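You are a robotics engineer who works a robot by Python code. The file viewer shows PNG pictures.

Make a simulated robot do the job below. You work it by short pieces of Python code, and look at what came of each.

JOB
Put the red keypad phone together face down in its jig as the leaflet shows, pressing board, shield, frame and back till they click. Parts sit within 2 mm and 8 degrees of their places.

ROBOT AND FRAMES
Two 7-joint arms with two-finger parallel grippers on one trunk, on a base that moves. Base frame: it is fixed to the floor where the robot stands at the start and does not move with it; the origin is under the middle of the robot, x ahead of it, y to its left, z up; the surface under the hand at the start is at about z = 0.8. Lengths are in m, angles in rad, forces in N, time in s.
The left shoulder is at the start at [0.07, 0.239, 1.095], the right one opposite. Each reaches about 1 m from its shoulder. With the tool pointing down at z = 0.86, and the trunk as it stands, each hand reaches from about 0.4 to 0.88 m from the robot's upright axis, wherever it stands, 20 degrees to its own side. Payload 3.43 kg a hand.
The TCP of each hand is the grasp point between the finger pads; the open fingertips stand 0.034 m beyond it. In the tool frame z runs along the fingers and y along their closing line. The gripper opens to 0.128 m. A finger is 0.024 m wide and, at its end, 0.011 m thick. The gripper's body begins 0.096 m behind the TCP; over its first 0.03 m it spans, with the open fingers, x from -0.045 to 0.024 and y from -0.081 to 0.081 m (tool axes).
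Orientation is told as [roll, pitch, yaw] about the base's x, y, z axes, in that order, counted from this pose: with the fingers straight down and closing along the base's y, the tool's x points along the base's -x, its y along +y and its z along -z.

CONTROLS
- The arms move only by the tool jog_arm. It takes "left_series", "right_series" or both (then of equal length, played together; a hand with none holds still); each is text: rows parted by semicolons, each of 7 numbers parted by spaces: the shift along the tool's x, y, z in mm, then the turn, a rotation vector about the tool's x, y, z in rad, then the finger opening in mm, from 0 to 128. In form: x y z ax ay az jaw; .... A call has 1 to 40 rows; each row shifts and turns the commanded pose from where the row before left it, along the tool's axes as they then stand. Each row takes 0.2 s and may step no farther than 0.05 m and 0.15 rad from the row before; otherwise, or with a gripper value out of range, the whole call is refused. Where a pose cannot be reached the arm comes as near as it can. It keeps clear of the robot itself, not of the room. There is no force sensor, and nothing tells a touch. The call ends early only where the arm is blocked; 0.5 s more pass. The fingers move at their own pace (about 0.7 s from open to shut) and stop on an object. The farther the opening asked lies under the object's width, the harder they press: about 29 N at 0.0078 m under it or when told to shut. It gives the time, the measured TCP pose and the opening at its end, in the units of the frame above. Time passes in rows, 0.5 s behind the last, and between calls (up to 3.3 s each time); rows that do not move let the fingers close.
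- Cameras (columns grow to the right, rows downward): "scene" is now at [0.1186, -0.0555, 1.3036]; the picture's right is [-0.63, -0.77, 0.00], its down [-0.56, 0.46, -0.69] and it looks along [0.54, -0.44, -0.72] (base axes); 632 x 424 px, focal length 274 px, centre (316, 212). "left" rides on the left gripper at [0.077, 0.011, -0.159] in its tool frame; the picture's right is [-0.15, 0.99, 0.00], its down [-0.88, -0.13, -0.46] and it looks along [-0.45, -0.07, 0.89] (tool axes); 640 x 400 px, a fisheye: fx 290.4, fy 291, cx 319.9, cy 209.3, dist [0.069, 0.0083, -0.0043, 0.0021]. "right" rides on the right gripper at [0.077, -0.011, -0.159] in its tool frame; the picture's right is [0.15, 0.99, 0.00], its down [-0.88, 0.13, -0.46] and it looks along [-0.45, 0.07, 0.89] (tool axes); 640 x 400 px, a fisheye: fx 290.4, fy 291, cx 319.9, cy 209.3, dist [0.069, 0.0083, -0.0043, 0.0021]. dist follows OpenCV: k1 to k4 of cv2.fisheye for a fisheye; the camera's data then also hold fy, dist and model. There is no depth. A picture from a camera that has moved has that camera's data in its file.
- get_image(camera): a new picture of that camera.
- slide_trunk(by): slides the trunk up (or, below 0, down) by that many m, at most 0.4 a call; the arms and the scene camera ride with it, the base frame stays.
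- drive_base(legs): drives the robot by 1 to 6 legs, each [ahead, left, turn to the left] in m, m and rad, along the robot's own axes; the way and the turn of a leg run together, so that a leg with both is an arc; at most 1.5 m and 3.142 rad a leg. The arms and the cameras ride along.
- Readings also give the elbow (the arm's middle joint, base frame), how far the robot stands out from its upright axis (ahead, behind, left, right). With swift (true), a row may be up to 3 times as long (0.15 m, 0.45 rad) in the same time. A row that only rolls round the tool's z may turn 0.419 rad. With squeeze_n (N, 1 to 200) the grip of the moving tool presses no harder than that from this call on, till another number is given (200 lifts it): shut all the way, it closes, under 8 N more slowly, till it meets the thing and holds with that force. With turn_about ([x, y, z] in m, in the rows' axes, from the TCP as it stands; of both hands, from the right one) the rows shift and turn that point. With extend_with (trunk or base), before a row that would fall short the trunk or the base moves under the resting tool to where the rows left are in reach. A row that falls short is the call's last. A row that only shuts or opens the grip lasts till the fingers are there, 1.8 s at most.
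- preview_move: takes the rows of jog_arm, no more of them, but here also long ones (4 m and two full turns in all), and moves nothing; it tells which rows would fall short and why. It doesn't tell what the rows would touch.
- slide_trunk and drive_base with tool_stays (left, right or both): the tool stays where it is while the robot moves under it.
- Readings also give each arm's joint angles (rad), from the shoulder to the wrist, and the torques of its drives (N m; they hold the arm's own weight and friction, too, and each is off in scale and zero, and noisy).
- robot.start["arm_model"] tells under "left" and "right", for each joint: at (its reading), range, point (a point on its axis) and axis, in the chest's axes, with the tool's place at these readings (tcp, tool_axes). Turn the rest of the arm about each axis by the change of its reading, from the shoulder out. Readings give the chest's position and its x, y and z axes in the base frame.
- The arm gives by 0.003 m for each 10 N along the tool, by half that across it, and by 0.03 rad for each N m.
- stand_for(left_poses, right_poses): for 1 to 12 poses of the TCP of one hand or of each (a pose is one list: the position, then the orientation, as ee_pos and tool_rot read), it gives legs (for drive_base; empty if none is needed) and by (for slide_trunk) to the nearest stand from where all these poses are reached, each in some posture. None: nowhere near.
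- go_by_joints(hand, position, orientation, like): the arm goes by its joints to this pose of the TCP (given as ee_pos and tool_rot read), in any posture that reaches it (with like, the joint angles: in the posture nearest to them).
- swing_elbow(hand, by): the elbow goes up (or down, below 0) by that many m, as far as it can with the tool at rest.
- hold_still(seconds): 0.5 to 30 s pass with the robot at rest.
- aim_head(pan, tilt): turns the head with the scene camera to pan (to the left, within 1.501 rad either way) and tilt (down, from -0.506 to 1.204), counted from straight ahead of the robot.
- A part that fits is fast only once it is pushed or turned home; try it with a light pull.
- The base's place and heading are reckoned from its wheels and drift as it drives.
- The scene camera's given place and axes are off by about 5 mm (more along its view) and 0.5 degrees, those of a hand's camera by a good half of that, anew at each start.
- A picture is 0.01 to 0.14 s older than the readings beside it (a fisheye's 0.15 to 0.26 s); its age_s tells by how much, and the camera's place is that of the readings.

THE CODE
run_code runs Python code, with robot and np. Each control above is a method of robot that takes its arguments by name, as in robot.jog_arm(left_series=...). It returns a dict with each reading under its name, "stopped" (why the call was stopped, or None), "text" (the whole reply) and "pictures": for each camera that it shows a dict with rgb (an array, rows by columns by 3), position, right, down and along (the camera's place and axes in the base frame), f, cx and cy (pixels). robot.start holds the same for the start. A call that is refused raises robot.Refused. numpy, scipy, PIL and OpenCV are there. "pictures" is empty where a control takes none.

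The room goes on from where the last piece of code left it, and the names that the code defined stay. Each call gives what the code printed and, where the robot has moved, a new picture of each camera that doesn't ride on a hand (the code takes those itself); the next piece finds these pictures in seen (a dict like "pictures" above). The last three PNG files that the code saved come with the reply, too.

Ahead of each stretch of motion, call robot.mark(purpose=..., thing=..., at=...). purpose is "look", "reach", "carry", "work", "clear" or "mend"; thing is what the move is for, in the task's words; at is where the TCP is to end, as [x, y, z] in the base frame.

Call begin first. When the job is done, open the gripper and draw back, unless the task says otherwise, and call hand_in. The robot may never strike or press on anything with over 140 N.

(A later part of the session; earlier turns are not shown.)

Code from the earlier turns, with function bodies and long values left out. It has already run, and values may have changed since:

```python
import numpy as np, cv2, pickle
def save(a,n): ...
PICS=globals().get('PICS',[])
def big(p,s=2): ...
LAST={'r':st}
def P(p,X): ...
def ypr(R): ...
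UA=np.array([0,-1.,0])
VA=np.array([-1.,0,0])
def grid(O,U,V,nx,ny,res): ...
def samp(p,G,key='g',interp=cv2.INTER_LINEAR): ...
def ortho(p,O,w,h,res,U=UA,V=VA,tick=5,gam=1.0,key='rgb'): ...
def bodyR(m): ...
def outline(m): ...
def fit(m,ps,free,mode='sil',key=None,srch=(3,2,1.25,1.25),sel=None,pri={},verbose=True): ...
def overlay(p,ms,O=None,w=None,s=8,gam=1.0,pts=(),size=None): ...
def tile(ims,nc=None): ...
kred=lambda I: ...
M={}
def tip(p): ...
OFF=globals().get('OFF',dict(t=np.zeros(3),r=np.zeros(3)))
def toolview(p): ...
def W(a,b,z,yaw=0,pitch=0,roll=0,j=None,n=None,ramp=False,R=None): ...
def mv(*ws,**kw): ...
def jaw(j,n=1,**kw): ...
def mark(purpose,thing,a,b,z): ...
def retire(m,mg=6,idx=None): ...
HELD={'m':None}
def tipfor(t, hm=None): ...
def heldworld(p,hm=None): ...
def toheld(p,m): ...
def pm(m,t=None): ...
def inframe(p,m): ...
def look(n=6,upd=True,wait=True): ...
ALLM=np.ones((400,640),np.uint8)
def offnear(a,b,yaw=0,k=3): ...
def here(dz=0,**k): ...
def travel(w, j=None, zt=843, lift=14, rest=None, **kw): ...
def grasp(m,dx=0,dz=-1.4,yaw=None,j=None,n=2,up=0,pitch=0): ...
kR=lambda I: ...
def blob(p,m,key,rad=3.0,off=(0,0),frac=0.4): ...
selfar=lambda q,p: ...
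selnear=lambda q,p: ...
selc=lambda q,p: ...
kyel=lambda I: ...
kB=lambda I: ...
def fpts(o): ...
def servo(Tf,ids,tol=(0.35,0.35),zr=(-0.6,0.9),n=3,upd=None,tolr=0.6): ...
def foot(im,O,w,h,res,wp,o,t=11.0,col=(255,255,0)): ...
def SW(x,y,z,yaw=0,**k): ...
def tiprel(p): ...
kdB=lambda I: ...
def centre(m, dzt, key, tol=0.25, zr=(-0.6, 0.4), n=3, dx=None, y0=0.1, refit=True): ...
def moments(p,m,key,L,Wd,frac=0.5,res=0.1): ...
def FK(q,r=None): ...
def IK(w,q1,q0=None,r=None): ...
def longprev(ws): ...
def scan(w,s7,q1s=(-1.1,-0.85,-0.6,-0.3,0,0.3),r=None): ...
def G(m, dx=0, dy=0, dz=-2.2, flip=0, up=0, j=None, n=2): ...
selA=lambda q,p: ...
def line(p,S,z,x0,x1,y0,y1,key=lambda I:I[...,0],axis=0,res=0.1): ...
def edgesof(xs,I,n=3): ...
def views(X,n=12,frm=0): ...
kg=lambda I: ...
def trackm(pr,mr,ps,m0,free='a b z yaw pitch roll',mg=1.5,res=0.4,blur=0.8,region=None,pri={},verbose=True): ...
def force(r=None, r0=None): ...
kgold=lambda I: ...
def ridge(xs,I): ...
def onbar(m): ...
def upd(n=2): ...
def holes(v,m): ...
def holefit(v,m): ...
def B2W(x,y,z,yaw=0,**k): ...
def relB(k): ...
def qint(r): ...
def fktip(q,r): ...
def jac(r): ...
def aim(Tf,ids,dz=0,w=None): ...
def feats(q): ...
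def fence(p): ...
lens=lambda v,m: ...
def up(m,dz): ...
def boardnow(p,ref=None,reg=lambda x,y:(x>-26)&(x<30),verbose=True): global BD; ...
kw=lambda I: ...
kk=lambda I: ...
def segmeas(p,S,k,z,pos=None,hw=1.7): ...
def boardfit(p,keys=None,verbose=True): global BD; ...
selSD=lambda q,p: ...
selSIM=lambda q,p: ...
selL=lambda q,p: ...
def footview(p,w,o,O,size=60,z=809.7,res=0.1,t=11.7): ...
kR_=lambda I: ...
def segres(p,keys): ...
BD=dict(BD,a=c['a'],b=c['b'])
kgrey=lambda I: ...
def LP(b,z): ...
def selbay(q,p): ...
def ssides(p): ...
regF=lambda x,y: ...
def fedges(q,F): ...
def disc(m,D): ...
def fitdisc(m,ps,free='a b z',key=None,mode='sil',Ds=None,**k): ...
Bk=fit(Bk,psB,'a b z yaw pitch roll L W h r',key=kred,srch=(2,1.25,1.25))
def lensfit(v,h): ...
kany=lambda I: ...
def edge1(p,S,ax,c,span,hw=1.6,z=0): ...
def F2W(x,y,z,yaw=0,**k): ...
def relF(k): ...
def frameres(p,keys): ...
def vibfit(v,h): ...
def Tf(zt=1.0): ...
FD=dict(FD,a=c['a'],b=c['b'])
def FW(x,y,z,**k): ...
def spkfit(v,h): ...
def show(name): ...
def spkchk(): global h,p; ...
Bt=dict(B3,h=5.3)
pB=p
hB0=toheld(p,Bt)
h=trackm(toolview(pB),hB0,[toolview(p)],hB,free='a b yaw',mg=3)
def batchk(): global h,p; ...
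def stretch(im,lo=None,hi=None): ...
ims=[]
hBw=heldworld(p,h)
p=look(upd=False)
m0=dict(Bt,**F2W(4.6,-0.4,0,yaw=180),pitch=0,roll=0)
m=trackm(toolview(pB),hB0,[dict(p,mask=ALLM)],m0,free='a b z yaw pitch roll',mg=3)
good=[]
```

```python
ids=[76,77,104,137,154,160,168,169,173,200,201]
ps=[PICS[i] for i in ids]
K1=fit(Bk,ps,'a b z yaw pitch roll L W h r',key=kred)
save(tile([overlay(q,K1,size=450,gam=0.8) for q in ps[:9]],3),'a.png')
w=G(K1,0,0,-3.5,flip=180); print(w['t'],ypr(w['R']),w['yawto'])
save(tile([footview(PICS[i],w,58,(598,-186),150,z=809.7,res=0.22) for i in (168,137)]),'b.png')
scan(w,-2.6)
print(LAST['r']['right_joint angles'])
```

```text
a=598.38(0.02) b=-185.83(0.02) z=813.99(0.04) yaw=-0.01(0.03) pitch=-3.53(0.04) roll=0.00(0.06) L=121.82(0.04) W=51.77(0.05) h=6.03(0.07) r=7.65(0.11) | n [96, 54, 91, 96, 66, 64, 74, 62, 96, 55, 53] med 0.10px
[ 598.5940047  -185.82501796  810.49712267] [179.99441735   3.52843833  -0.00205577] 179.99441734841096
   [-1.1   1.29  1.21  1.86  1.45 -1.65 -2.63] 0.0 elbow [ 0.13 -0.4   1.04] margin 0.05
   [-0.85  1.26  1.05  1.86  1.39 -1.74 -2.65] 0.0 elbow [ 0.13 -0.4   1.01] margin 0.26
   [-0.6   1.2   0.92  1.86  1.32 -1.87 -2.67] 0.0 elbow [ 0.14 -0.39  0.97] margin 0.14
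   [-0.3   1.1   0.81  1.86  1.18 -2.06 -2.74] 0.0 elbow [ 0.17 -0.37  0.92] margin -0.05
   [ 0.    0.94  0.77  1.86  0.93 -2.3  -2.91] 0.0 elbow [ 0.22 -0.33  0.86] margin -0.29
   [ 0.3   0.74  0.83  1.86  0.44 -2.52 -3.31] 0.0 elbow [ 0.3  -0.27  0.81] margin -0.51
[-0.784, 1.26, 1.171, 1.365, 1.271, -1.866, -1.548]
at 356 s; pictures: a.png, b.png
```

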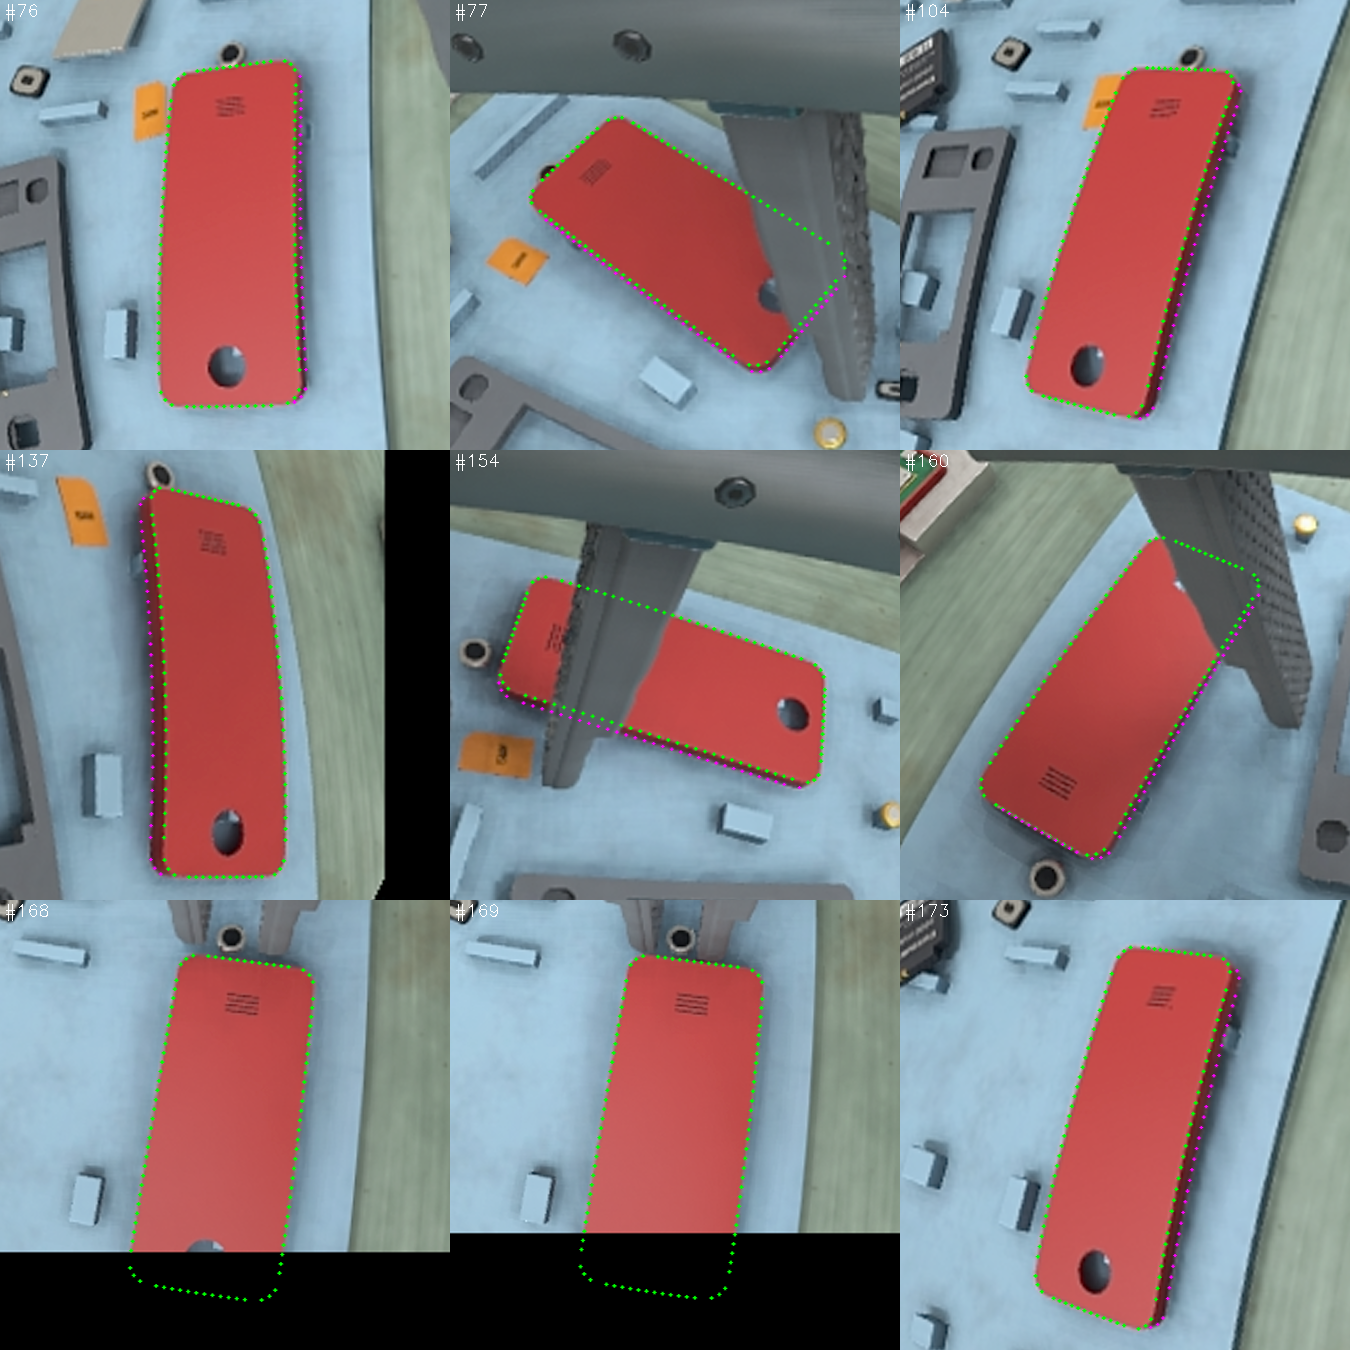

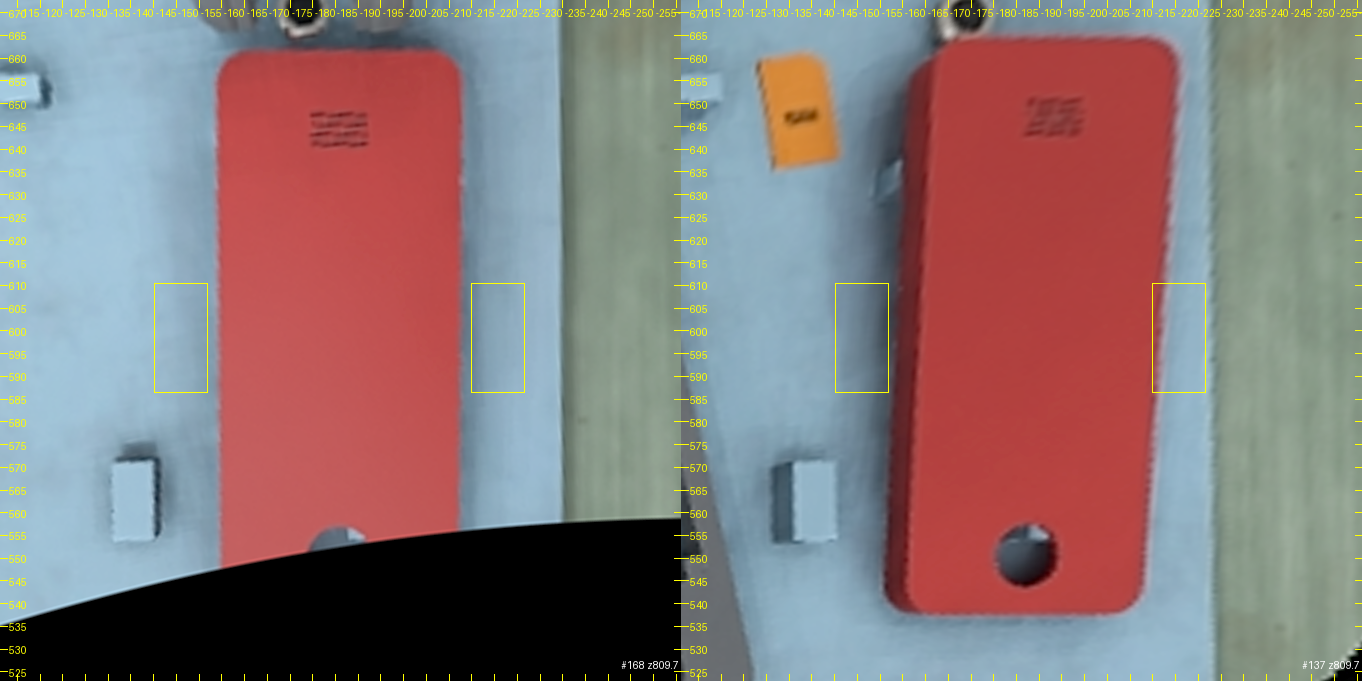

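```python
Bk=dict(K1); M['back']=Bk
wg=G(Bk,0,0,-3.8,flip=180); w=G(Bk,0,0,-3.8,flip=180,up=12)
mark('reach','back',*wg['t'])
OFF['t']=np.array([0.7,1.0,0.5]); OFF['r']=np.array([0.0,0.003,0.001])
travel(w,j=58,zt=843)
p=look(upd=False)
K2=fit(Bk,[p],'a b yaw',key=kred); pm(toheld(p,K2))
save(big(p),'a.png'); save(overlay(p,Bk,size=800,gam=0.8),'b.png')
```

```text
t=360.1 rows=16 err=[0.8 1.3 0.6] open=58.7 q=[-0.852, 1.255, 1.091, 1.874, 1.401, -1.777, -2.637]
n=183 med=0.12 #212 tip [ 598.   -184.41  820.9 ] ypr [179.94   3.49  -0.19] sd [0.03 0.05 0.04] | vs cmd [ 0.83  2.42 -0.77] [3.2 3.6 0.3] | vs reading [-0.3  0.5 -1.7] open 58.7
a=598.20(0.06) b=-185.91(0.03) yaw=-0.03(0.06) | n [96] med 0.15px
a=0.23 b=1.53 z=-6.91 yaw=-179.97 pitch=-0.04 roll=-0.18
at 361 s; pictures: scene, a.png, b.png
```

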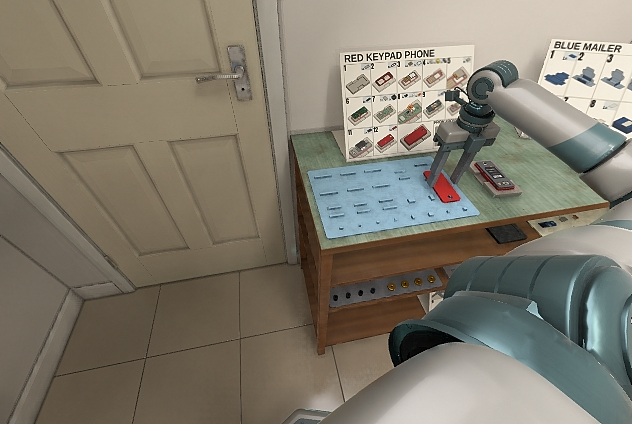

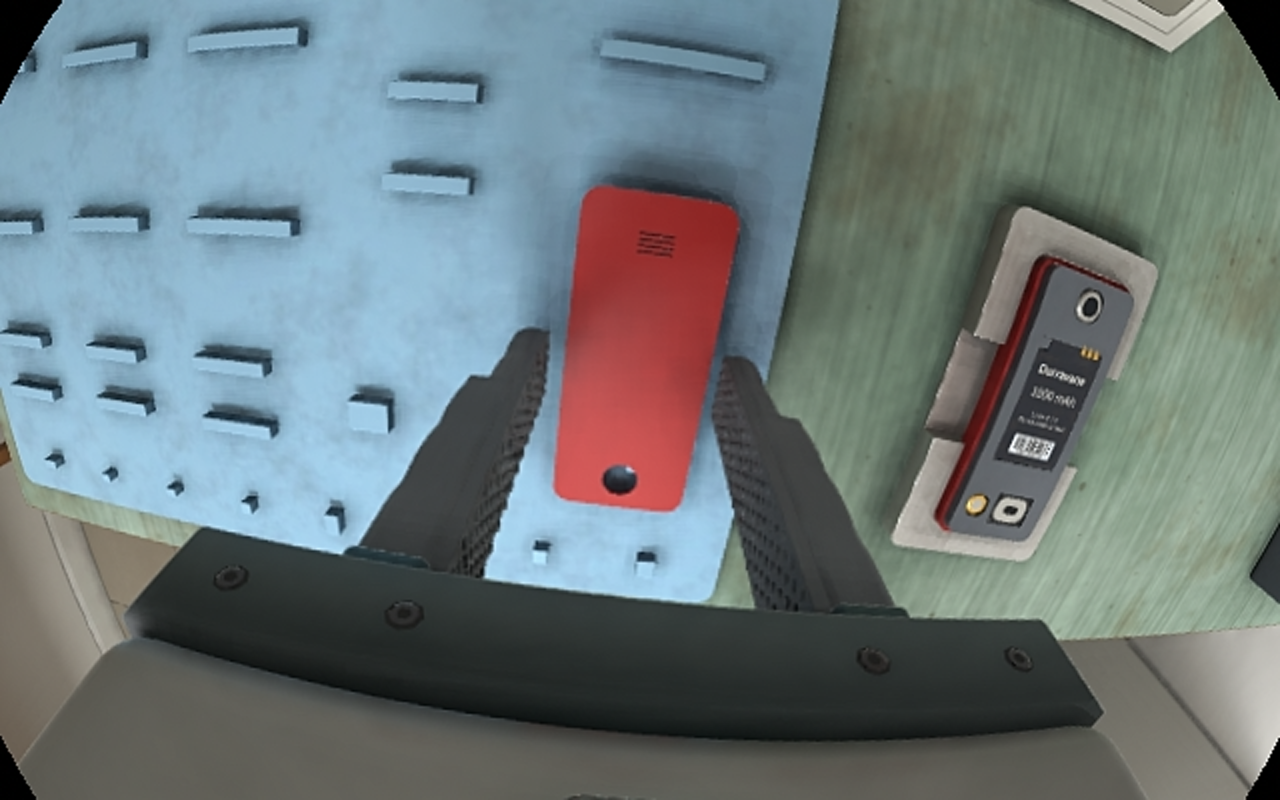

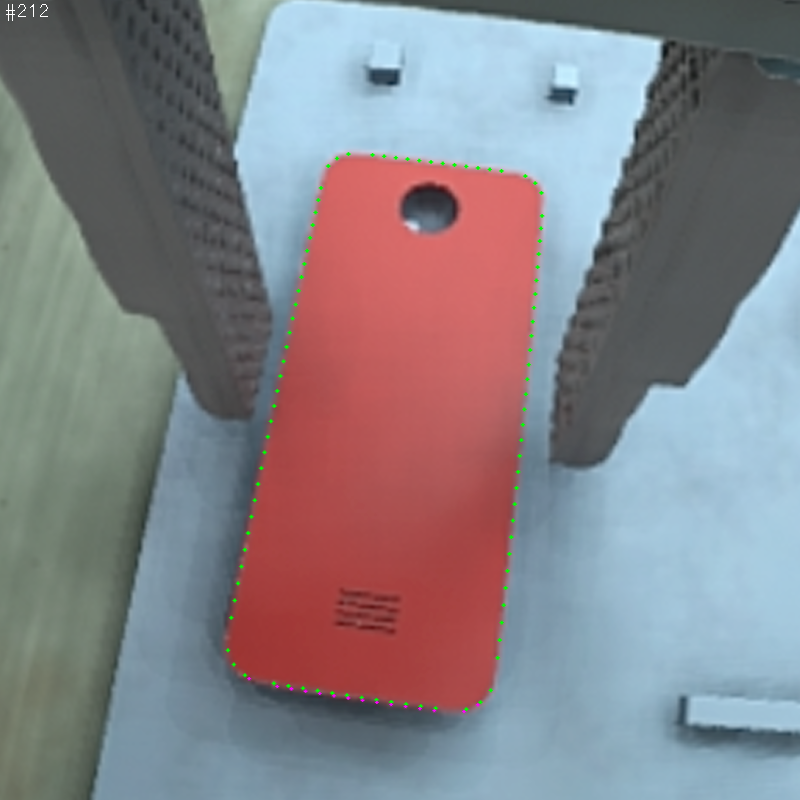

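```python
save(tile([ortho(inframe(p,FD),np.array([0,0,0.]),64,132,0.12,tick=5,gam=0.8),ortho(inframe(PICS[211],FD),np.array([0,0,0.]),64,132,0.12,tick=5,gam=0.8)]),'a.png')
Bk=fit(Bk,[PICS[i] for i in (76,104,137,154,160,168,169,173,200,212)],'a b z yaw pitch roll L W h',key=kred); M['back']=Bk
mb=trackm(toolview(pB),hB0,[dict(PICS[211],mask=ALLM),dict(p,mask=ALLM)],m,free='a b z yaw pitch roll',mg=3); relF(mb)
OFF['t']=np.array([0.8,1.8,0.1]); OFF['r']=np.array([0.002,0.003,0.0005])
wg=G(Bk,0,0,-3.8,flip=180,n=2); mv(wg)
p=look(upd=False); pm(toheld(p,Bk))
```

```text
a=598.36(0.02) b=-185.82(0.01) z=813.95(0.04) yaw=-0.02(0.02) pitch=-3.55(0.04) roll=-0.02(0.06) L=121.81(0.04) W=51.89(0.04) h=5.91(0.07) | n [96, 90, 96, 66, 64, 74, 62, 96, 55, 96] med 0.10px
track rms 0.35 n 16380 a=611.28 b=-352.77 z=822.49 yaw=176.83 pitch=0.02 roll=2.35 
in shell frame [ 5.08 -0.21  0.21] yaw -179.95 pitch 0.02 roll 2.35
t=361.7 rows=2 err=[0.8 2.5 1.3] open=58.7 q=[-0.855, 1.25, 1.066, 1.874, 1.384, -1.752, -2.639]
n=161 med=0.12 #213 tip [ 598.25 -185.85  810.45] ypr [179.95   3.58   0.21] sd [0.03 0.05 0.04] | vs cmd [0.46 1.77 0.4 ] [-1.4  2.5 -0.4] | vs reading [ 0.2 -0.6 -1.2] open 58.7
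a=-0.32 b=-0.02 z=3.48 yaw=-179.96 pitch=0.03 roll=0.20
at 362 s; pictures: scene, a.png
```

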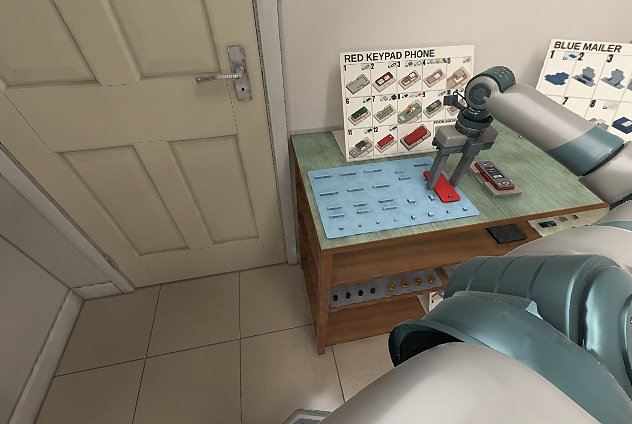

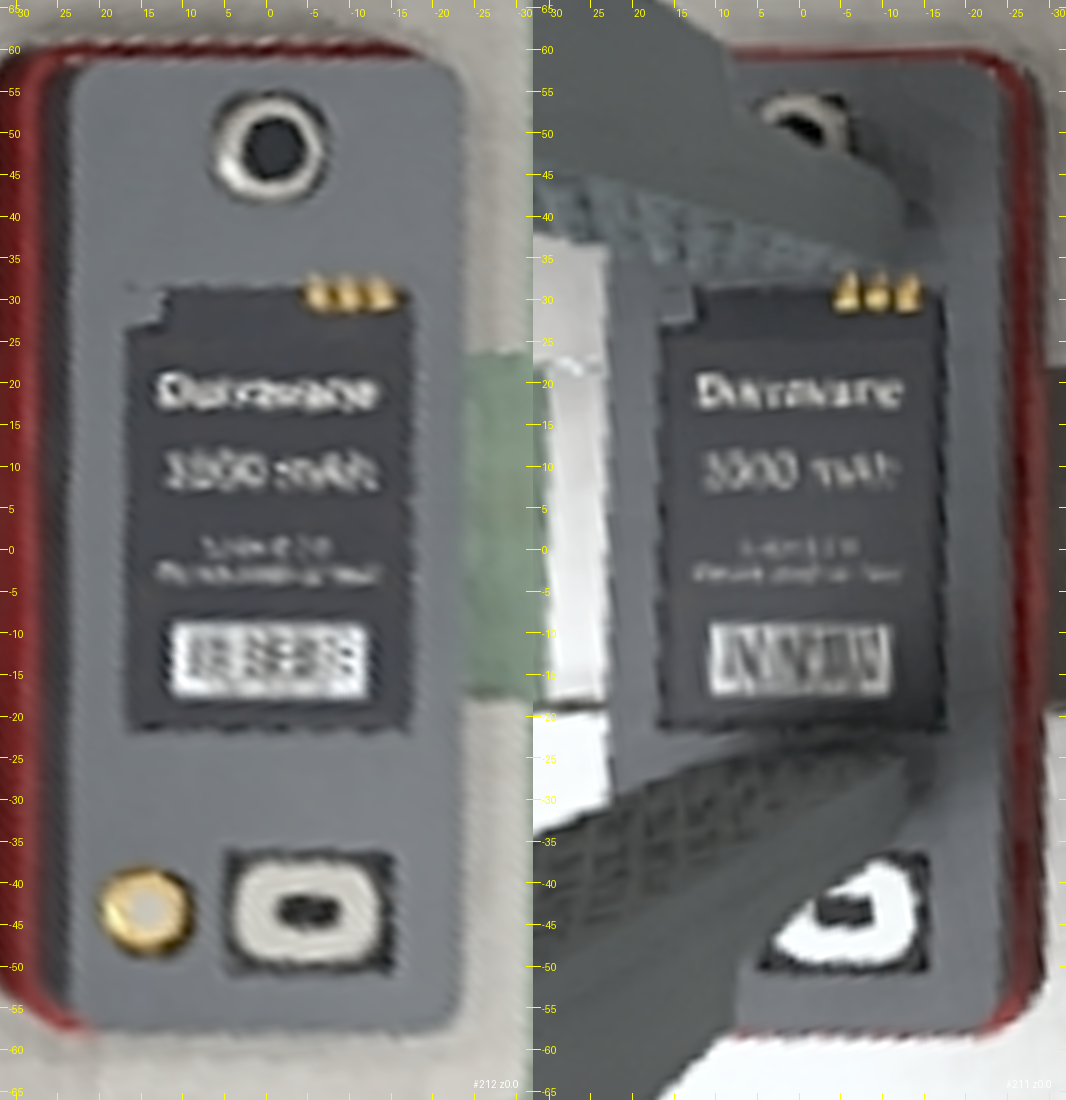

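```python
def planefit(pa,pb,c,L,Wd,free=(0,1,2),blur=(0.9,0.5),res=0.3,x0=(0,0,0),shift=False):
    xs=np.arange(-L/2,L/2,res); ys=np.arange(-Wd/2,Wd/2,res); X,Y=np.meshgrid(xs,ys,indexing='ij'); Rf=bodyR(FD); c0=np.array([FD['a'],FD['b'],FD['z']])
    def im(q,x,b,dx=0):
        Z=x[0]+x[1]*X/100+x[2]*Y/100; Gd=np.stack([X+c[0]+dx,Y+c[1],Z],-1)@Rf.T+c0
        I=samp(q,Gd,'rgb',cv2.INTER_CUBIC).astype(np.float32).mean(2); I=(I/255)**2.2
        I=cv2.GaussianBlur(I,(0,0),b/res); I=I-cv2.GaussianBlur(I,(0,0),3/res); return (I/I.std()).ravel()
    x=np.array(list(x0)+[0.],float); fr=list(free)+[3]
    f=lambda x:im(pa,x,blur[0],x[3])-im(pb,x,blur[1])
    for it in range(12):
        r=f(x); Jm=np.array([(f(x+np.eye(4)[i]*.2)-f(x-np.eye(4)[i]*.2))/.4 for i in fr]).T; x[fr]-=np.linalg.lstsq(Jm,r,rcond=None)[0]
    return x.round(2),round(f(x).std(),2)
for i in (212,213):
    print(i,'label',planefit(PICS[211],PICS[i],(2,0),42,29),'barcode',planefit(PICS[211],PICS[i],(-13,0),13,28,free=(0,2)),'name',planefit(PICS[211],PICS[i],(15,0),20,29,free=(0,2)))
    for y in (8,0,-8): print('  y',y,planefit(PICS[211],PICS[i],(2,y),42,12,free=(0,)))
    print('  speaker',planefit(PICS[199],PICS[i],(-44,-5),12,22,free=(0,)),planefit(PICS[203],PICS[i],(-46,-7),11,20,free=(0,)))
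mb=trackm(toolview(pB),hB0,[dict(PICS[212],mask=ALLM),dict(p,mask=ALLM)],m,free='a b z yaw pitch roll',mg=3); relF(mb)
```

```text
212 label (array([ 0.13, -0.12, -3.85,  0.03]), np.float32(0.46)) barcode (array([ 0.14,  0.  , -3.69,  0.04]), np.float32(0.46)) name (array([ 0.18,  0.  , -5.35,  0.04]), np.float32(0.39))
  y 8 (array([-0.24,  0.  ,  0.  ,  0.04]), np.float32(0.39))
  y 0 (array([0.17, 0.  , 0.  , 0.02]), np.float32(0.51))
  y -8 (array([ 0.48,  0.  ,  0.  , -0.01]), np.float32(0.43))
  speaker (array([-0.08,  0.  ,  0.  , -0.11]), np.float32(0.29)) (array([-0.34,  0.  ,  0.  ,  0.01]), np.float32(0.26))
213 label (array([ 0.11, -0.04, -3.85,  0.04]), np.float32(0.52)) barcode (array([ 0.09,  0.  , -3.49,  0.06]), np.float32(0.52)) name (array([ 0.15,  0.  , -4.87,  0.06]), np.float32(0.45))
  y 8 (array([-0.27,  0.  ,  0.  ,  0.07]), np.float32(0.4))
  y 0 (array([0.15, 0.  , 0.  , 0.  ]), np.float32(0.55))
  y -8 (array([ 0.43,  0.  ,  0.  , -0.04]), np.float32(0.48))
  speaker (array([-0.22,  0.  ,  0.  , -0.07]), np.float32(0.31)) (array([-0.43,  0.  ,  0.  , -0.01]), np.float32(0.26))
track rms 0.32 n 16380 a=611.22 b=-352.85 z=822.36 yaw=176.77 pitch=0.06 roll=2.54 
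in shell frame [ 5.02 -0.29  0.08] yaw 179.99 pitch 0.06 roll 2.54
at 362 s; pictures: none, as the robot has not moved
```

```python
print(BD); print({k:{kk:round(float(vv),2) for kk,vv in v.items() if kk in 'a b z L W h yaw'.split()} for k,v in M.items()})
ims=[]
for i in (167,174,180,195,198):
    q=PICS[i]; print(i,q['C'].round(0),ypr(tip(q)[1]).round(0))
    ims.append(ortho(inframe(q,FD),np.array([4,0,-5.3]),42,60,0.1,tick=2,gam=0.8))
save(tile(ims,3),'a.png')
```

```text
{'a': np.float64(606.8562750917005), 'b': np.float64(-352.520159832563), 'z': np.float64(814.8589671197656), 'yaw': -3.27, 'L': 116.5, 'W': 46.7, 'h': 1, 'r': 5.7, 'pitch': 0, 'roll': 0}
{'shell': {'a': 668.48, 'b': 123.89, 'z': 818.86, 'h': 8.61, 'L': 121.44, 'W': 51.81, 'yaw': 0.22}, 'jig': {'a': 605.85, 'b': -346.64, 'z': 812.86, 'h': 13.0, 'L': 150.36, 'W': 84.34, 'yaw': 0.19}, 'keypad': {'a': 561.73, 'b': 53.31, 'z': 812.5, 'h': 0.48, 'L': 47.11, 'W': 41.13, 'yaw': 0.25}, 'window': {'a': 561.52, 'b': 123.34, 'z': 811.0, 'h': 0.0, 'L': 46.32, 'W': 38.29, 'yaw': 0.27}, 'mic': {'a': 506.16, 'b': 31.02, 'z': 812.89, 'h': 3.0, 'L': 4.72, 'W': 8.86, 'yaw': 0.3}, 'sens': {'a': 505.78, 'b': 77.13, 'z': 813.15, 'h': 3.2, 'L': 6.16, 'W': 7.73, 'yaw': 0.3}, 'ear': {'a': 498.92, 'b': -182.39, 'z': 806.31, 'h': 3.3, 'L': 14.69, 'W': 5.8, 'yaw': 27.6}, 'disp': {'a': 700.28, 'b': -112.12, 'z': 809.65, 'L': 46.5, 'W': 38.5, 'h': 2.2, 'yaw': -2.12}, 'board': {'a': 668.85, 'b': 48.92, 'z': 810.7, 'L': 116.5, 'W': 46.7, 'h': 1.0, 'yaw': 0.3}, 'batt': {'a': 656.64, 'b': -19.41, 'z': 812.31, 'L': 52.6, 'W': 33.7, 'h': 5.3, 'yaw': 42.91}, 'shield': {'a': 711.8, 'b': -18.78, 'z': 809.75, 'L': 28.0, 'W': 18.0, 'h': 1.5, 'yaw': -6.3}, 'cam': {'a': 506.17, 'b': -14.78, 'z': 813.2, 'L': 8.3, 'W': 8.3, 'h': 3.3, 'yaw':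 0.3}, 'sd': {'a': 609.73, 'b': 14.09, 'z': 803.77, 'L': 15.0, 'W': 11.0, 'h': 0.9, 'yaw': 2.88}, 'simw': {'a': 524.33, 'b': 93.44, 'z': 804.21, 'L': 25.0, 'W': 15.0, 'h': 0.76, 'yaw': 96.19}, 'simo': {'a': 652.7, 'b': -141.68, 'z': 803.86, 'L': 25.0, 'W': 15.0, 'h': 0.76, 'yaw': 9.03}, 'frame': {'a': 573.02, 'b': -92.63, 'z': 813.12, 'L': 117.41, 'W': 47.54, 'h': 6.36, 'yaw': 12.86}, 'lens': {'a': 672.3, 'b': -177.75, 'z': 806.1, 'h': 3.1, 'L': 12.5, 'W': 12.5, 'yaw': 0.0}, 'vib': {'a': 506.8, 'b': -156.78, 'z': 812.7, 'h': 2.8, 'L': 10.0, 'W': 10.0, 'yaw': 0.0}, 'spk': {'a': 673.67, 'b': -73.03, 'z': 806.2, 'L': 20.0, 'W': 14.0, 'h': 3.3, 'yaw': 75.45}, 'back': {'a': 598.36, 'b': -185.82, 'z': 813.95, 'L': 121.81, 'W': 51.89, 'h': 5.91, 'yaw': -0.02}}
167 [ 532. -356. 1013.] [-3.  0.  0.]
174 [ 582. -359. 1009.] [-3. -0. -0.]
180 [ 431. -166.  995.] [-0. -0.  0.]
195 [ 557. -275. 1011.] [-93.   0.  -0.]
198 [ 558. -274. 1009.] [-93.   0.   0.]
at 362 s; pictures: a.png
```

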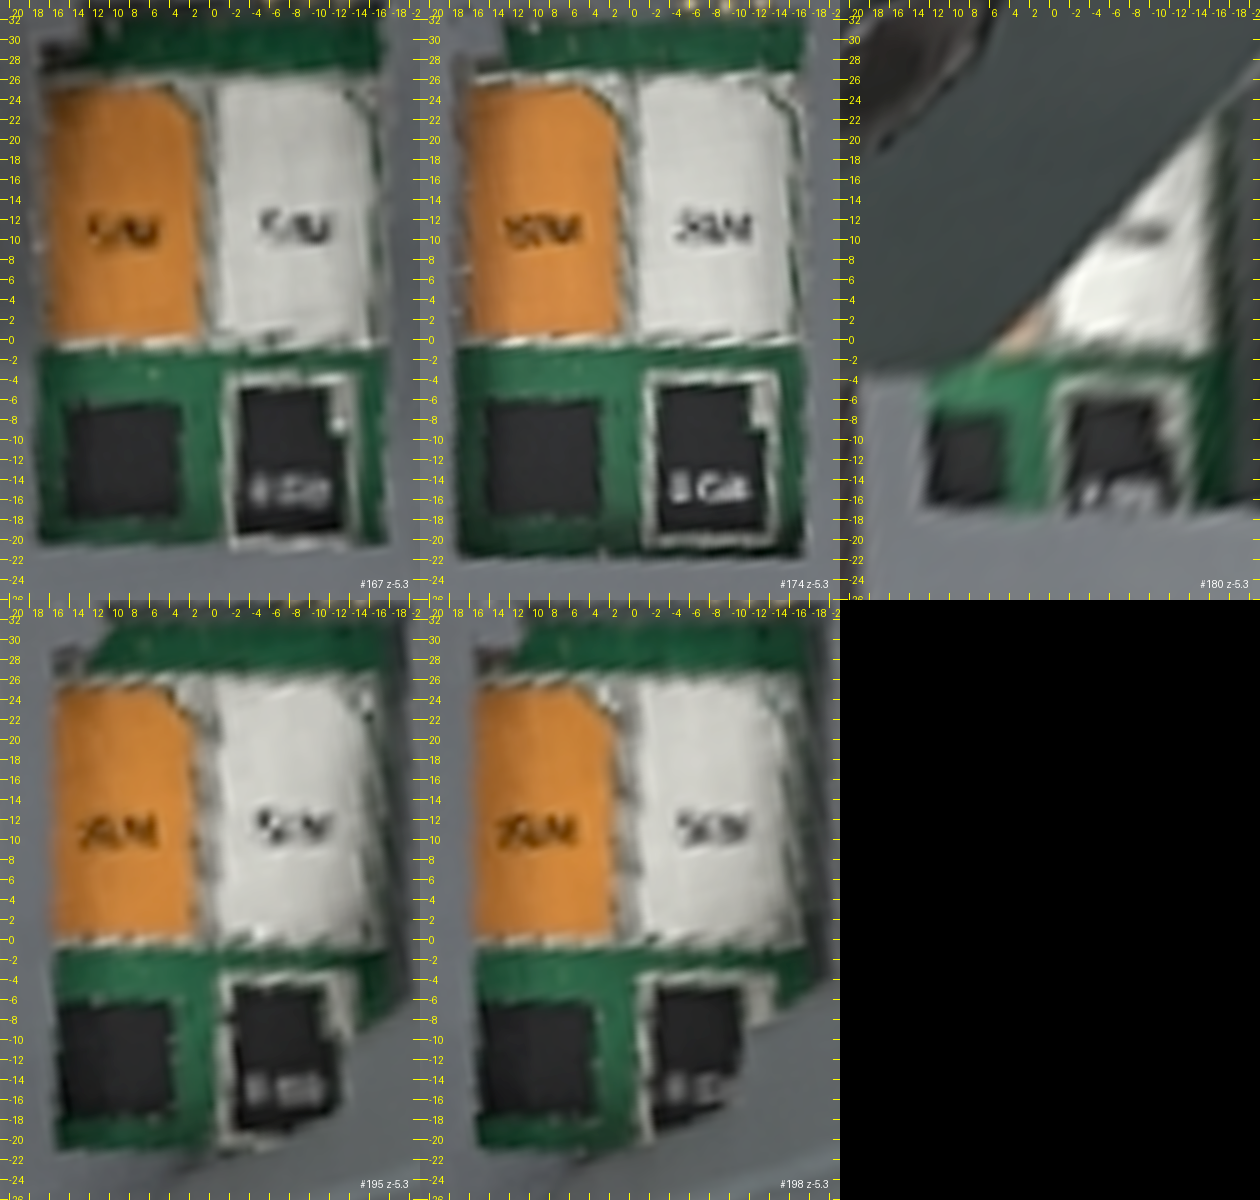

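```python
def darkc(q,c,z,hx=3,hy=5.2,res=0.1):
    Rf=bodyR(FD); c0=np.array([FD['a'],FD['b'],FD['z']]); c=np.array(c,float)
    for it in range(4):
        X,Y=np.meshgrid(np.arange(-hx,hx,res),np.arange(-hy,hy,res),indexing='ij')
        Gd=np.stack([X+c[0],Y+c[1],0*X+z],-1)@Rf.T+c0
        I=samp(q,Gd,'rgb',cv2.INTER_CUBIC).astype(np.float32)[...,0]; w=np.clip(np.percentile(I,70)*0.93-I,0,None)
        c=c+[(w*X).sum()/w.sum(),(w*Y).sum()/w.sum()]
    s=np.sqrt((w*Y*Y).sum()/w.sum())
    C=Rf.T@(q['C']-c0); k=(c-C[:2])/(C[2]-z)
    return c,k,s
for nm,c in (('white',(11,-7.7)),('orange',(11,9.6))):
    A=[];b=[]
    for i in (164,165,166,167,173,174,175,176,195,196,197,198,199):
        cc,k,s=darkc(PICS[i],c,-5.3); print(nm,i,cc.round(2),k.round(2),round(s,2))
        if i>=167: A+=[[1,0,k[0]],[0,1,k[1]]]; b+=list(cc)
    x=np.linalg.lstsq(np.array(A),np.array(b),rcond=None)[0]; print(nm,'xy',x[:2].round(2),'z',round(-5.3+x[2],2))
for q in PICS[140:164]: print(q['idx'],q['C'].round(0),ypr(tip(q)[1]).round(0),tip(q)[0].round(1))
```

```text
white 164 [11.04 -9.15] [0.47 0.  ] 2.21
white 165 [11.   -8.87] [0.48 0.01] 2.36
white 166 [11.04 -9.11] [ 0.45 -0.01] 2.03
white 167 [11.12 -9.47] [ 0.44 -0.01] 2.21
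white 173 [11.23 -9.35] [ 0.18 -0.01] 2.47
white 174 [11.19 -9.27] [ 0.18 -0.01] 2.42
white 175 [11.13 -9.03] [ 0.18 -0.01] 2.48
white 176 [11.23 -9.55] [ 0.18 -0.01] 2.39
white 195 [11.19 -9.22] [ 0.33 -0.43] 2.69
white 196 [11.03 -9.77] [ 0.32 -0.44] 2.39
white 197 [10.97 -9.16] [ 0.33 -0.44] 2.49
white 198 [11.02 -9.29] [ 0.33 -0.44] 2.55
white 199 [11.12 -9.18] [ 0.33 -0.44] 2.52
white xy [11.15 -9.35] z -5.39
orange 164 [10.66 10.73] [0.47 0.11] 3.3
orange 165 [10.68 10.09] [0.48 0.11] 3.2
orange 166 [10.44 10.53] [0.45 0.09] 3.14
orange 167 [10.81  9.2 ] [0.43 0.09] 2.59
orange 173 [10.92 12.08] [0.17 0.1 ] 3.41
orange 174 [11.   10.02] [0.18 0.09] 2.99
orange 175 [10.93 10.03] [0.18 0.09] 3.06
orange 176 [11.   10.52] [0.18 0.1 ] 3.19
orange 195 [10.82 10.52] [ 0.33 -0.33] 2.83
orange 196 [10.75 10.51] [ 0.32 -0.34] 2.75
orange 197 [10.89 13.4 ] [ 0.33 -0.32] 3.47
orange 198 [10.85 12.94] [ 0.33 -0.33] 3.37
orange 199 [11.02 12.85] [ 0.33 -0.33] 3.44
orange xy [11.84 10.81] z -8.68
140 [ 533.   -1. 1005.] [3. 0. 0.] [608.5  12.1 819.1]
141 [ 517. -364. 1007.] [-3.  0. -0.] [ 593.6 -359.5  821.1]
142 [ 517. -364. 1005.] [-3.  0. -0.] [ 593.1 -360.4  819.3]
143 [ 517. -364. 1005.] [-3.  0. -0.] [ 593.2 -360.3  819.4]
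144 [ 516. -363. 1005.] [-3.  0. -0.] [ 592.6 -359.3  818.9]
145 [ 517. -364. 1005.] [-3.  0. -0.] [ 592.9 -359.5  819.4]
146 [451.  76. 997.] [ 6. -0. -0.] [526.1  92.2 811.6]
147 [451.  78. 989.] [ 6. -0. -0.] [525.9  94.2 803.7]
148 [451.  78. 989.] [ 6.  0. -0.] [526.   94.3 803.6]
149 [ 614. -285. 1008.] [-94.  -0.   0.] [ 618.  -362.5  822.3]
150 [ 615. -287. 1004.] [-94.  -0.   0.] [ 619.  -363.9  818.5]
151 [ 614. -287. 1003.] [-94.  -0.   0.] [ 618.4 -363.9  817.9]
152 [ 615. -286. 1002.] [-94.  -0.   0.] [ 618.7 -363.1  816.7]
153 [ 615. -286. 1004.] [-94.  -0.  -0.] [ 618.2 -363.5  818.1]
154 [ 632.  -65. 1003.] [-81.   0.   0.] [ 652.5 -139.1  817.2]
155 [632. -67. 989.] [-81.   0.  -0.] [ 652.5 -141.   803.3]
156 [633. -67. 989.] [-81.   0.  -0.] [ 652.7 -141.   803.3]
157 [ 618. -268. 1005.] [-94.  -0.  -0.] [ 621.  -344.4  819.4]
158 [ 617. -266. 1003.] [-94.  -0.  -0.] [ 619.6 -343.3  817.7]
159 [ 617. -267. 1004.] [-94.  -0.  -0.] [ 619.9 -343.5  818.3]
160 [ 653.  -99. 1007.] [-167.   -0.   -9.] [573.5 -94.8 822.2]
161 [654. -94. 994.] [-167.   -0.   -9.] [574.5 -91.5 810.2]
162 [655. -94. 994.] [-167.   -0.   -9.] [574.2 -91.7 810.4]
163 [ 527. -356. 1013.] [-3. -0. -0.] [ 604.3 -351.8  827.6]
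at 362 s; pictures: none, as the robot has not moved
```

```python
for nm,c in (('white',(11,-7.7)),('orange',(11,9.6))):
    print(nm,[ (planefit(PICS[i],PICS[j],c,7,10.5,free=(0,),blur=(0.6,0.6),res=0.15,x0=(-5.8,0,0))[0][[0,3]]).tolist() for i,j in ((174,195),(175,198),(176,197),(167,199),(173,196),(166,198))])
print('sd',[ (planefit(PICS[i],PICS[j],(-13,-6.5),9,9,free=(0,),blur=(0.6,0.6),res=0.15,x0=(-5.8,0,0))[0][[0,3]]).tolist() for i,j in ((174,195),(175,195),(167,195))])
def avgo(ids,z,O=(12,0),w=40,hh=34,res=0.06):
    return np.mean([ortho(inframe(PICS[i],FD),np.array([O[0],O[1],z]),w,hh,res,tick=2,gam=1.3) for i in ids],0).astype(np.uint8)
save(tile([avgo((173,174,175,176),-5.5),avgo((195,196,197,198,199),-5.5),avgo((166,167),-5.5),avgo((153,),-5.5)],2),'a.png')
```

```text
white [[-6.03, -0.02], [-5.86, -0.02], [-5.51, 0.14], [-6.05, 0.0], [-5.96, 0.02], [-6.02, -0.01]]
orange [[-6.13, 0.04], [-5.97, 0.03], [-6.21, 0.01], [-6.0, -0.06], [-6.35, -0.0], [-6.19, -0.04]]
sd [[-5.74, -0.08], [-5.76, -0.07], [-5.99, -0.02]]
at 362 s; pictures: a.png
```

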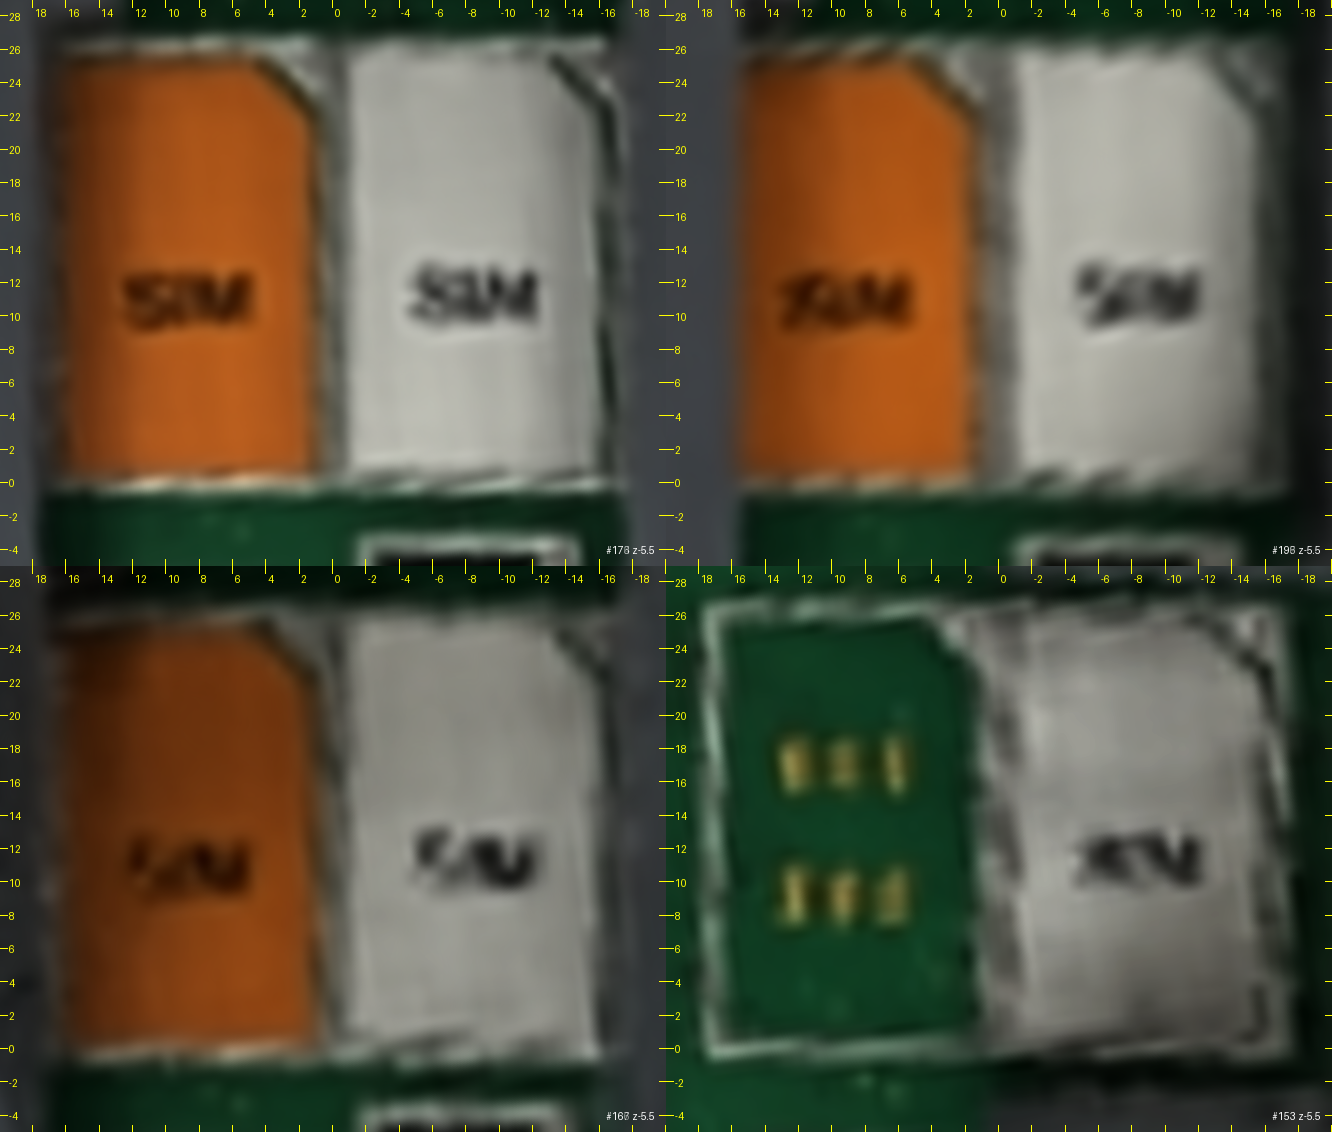

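```python
hK0=toheld(p,Bk)
jaw(0,squeeze_n=12)
p=look(upd=False)
selK=lambda pts,q:(np.abs(pts[:,0])>16)
hK=fit(hK0,[toolview(p)],'a b yaw',key=kred,sel=selK); pm(hK)
hK2=fit(hK0,[toolview(p)],'a b z yaw pitch roll',key=kred,sel=selK)
save(overlay(toolview(p),hK,size=800,gam=0.8),'a.png')
```

```text
t=363.6 open=51.3 stopped=None
n=157 med=0.13 #214 tip [ 598.24 -185.47  810.16] ypr [179.91   3.6    0.18] sd [0.03 0.05 0.04] | vs cmd [0.45 2.15 0.11] [-0.8  2.1 -0.9] | vs reading [-0.1 -0.6 -1.5] open 51.3
a=0.12(0.06) b=0.18(0.04) yaw=-179.88(0.07) | n [76] med 0.19px
a=0.12 b=0.18 z=3.48 yaw=-179.88 pitch=0.03 roll=0.20 
a=0.11(0.07) b=0.09(0.05) z=4.43(0.21) yaw=-179.83(0.05) pitch=-0.96(0.19) roll=-0.31(0.47) | n [76] med 0.08px
at 364 s; pictures: scene, a.png
```

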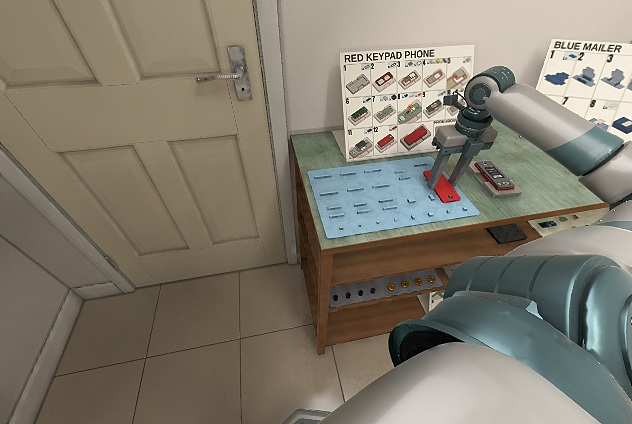

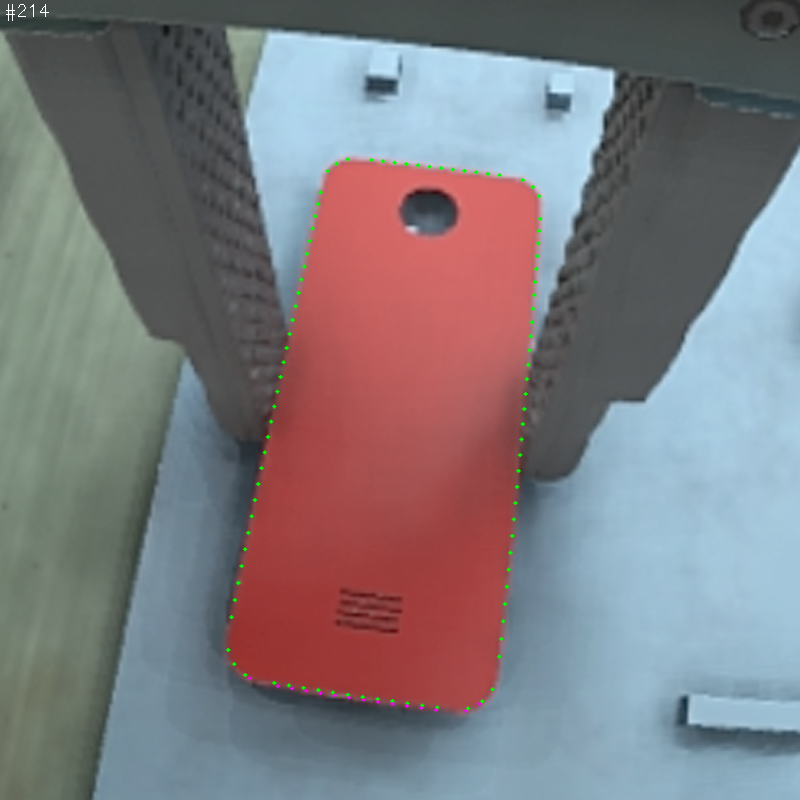

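```python
_=fit(hK0,[toolview(PICS[213])],'a b z yaw pitch roll',key=kred,sel=selK)
hK=dict(hK,z=3.8,pitch=-0.3,roll=0.0); HELD['m']=hK; retire(Bk)
T=dict(F2W(0.05,-0.15,5.9+4.0,yaw=180),pitch=0,roll=0); t,R=tipfor(T); print(t,ypr(R))
w=W(*t,R=R); w['yawto']=ypr(R)[0]
mark('carry','back',t[0],t[1],t[2]-7)
OFF['t']=np.array([0.5,0.5,0.4]); OFF['r']=np.array([0.0,0.003,0.0])
travel(w,zt=848,lift=16,yawfrom=ypr(here()['R'])[0]%360)
p=look(upd=False)
hK2=fit(hK,[toolview(p)],'a b z yaw pitch roll',key=kred,sel=selK)
save(big(p),'a.png'); save(overlay(toolview(p),hK2,size=900,gam=0.8),'b.png')
```

```text
a=-0.07(0.07) b=0.02(0.05) z=3.80(0.21) yaw=-179.92(0.05) pitch=-0.58(0.20) roll=0.24(0.44) | n [76] med 0.08px
[ 606.15486121 -352.60194335  828.38092006] [-3.34327826 -0.29999929  0.00065121]
t=369.8 rows=26 err=[-0.5  2.2  2.5] open=51.3 q=[-0.775, 1.241, 1.185, 1.4, 1.255, -1.885, 0.044]
n=254 med=0.07 #215 tip [ 605.46 -352.31  828.08] ypr [-3.3  -0.39 -0.37] sd [0.02 0.03 0.03] | vs cmd [-0.19  0.79  0.1 ] [-6.5  1.9  0.7] | vs reading [-0.   0.2 -2.3] open 51.3
a=-0.10(0.07) b=0.05(0.05) z=4.24(0.20) yaw=-179.87(0.05) pitch=-0.48(0.20) roll=-0.32(0.47) | n [76] med 0.09px
at 370 s; pictures: scene, a.png, b.png
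```

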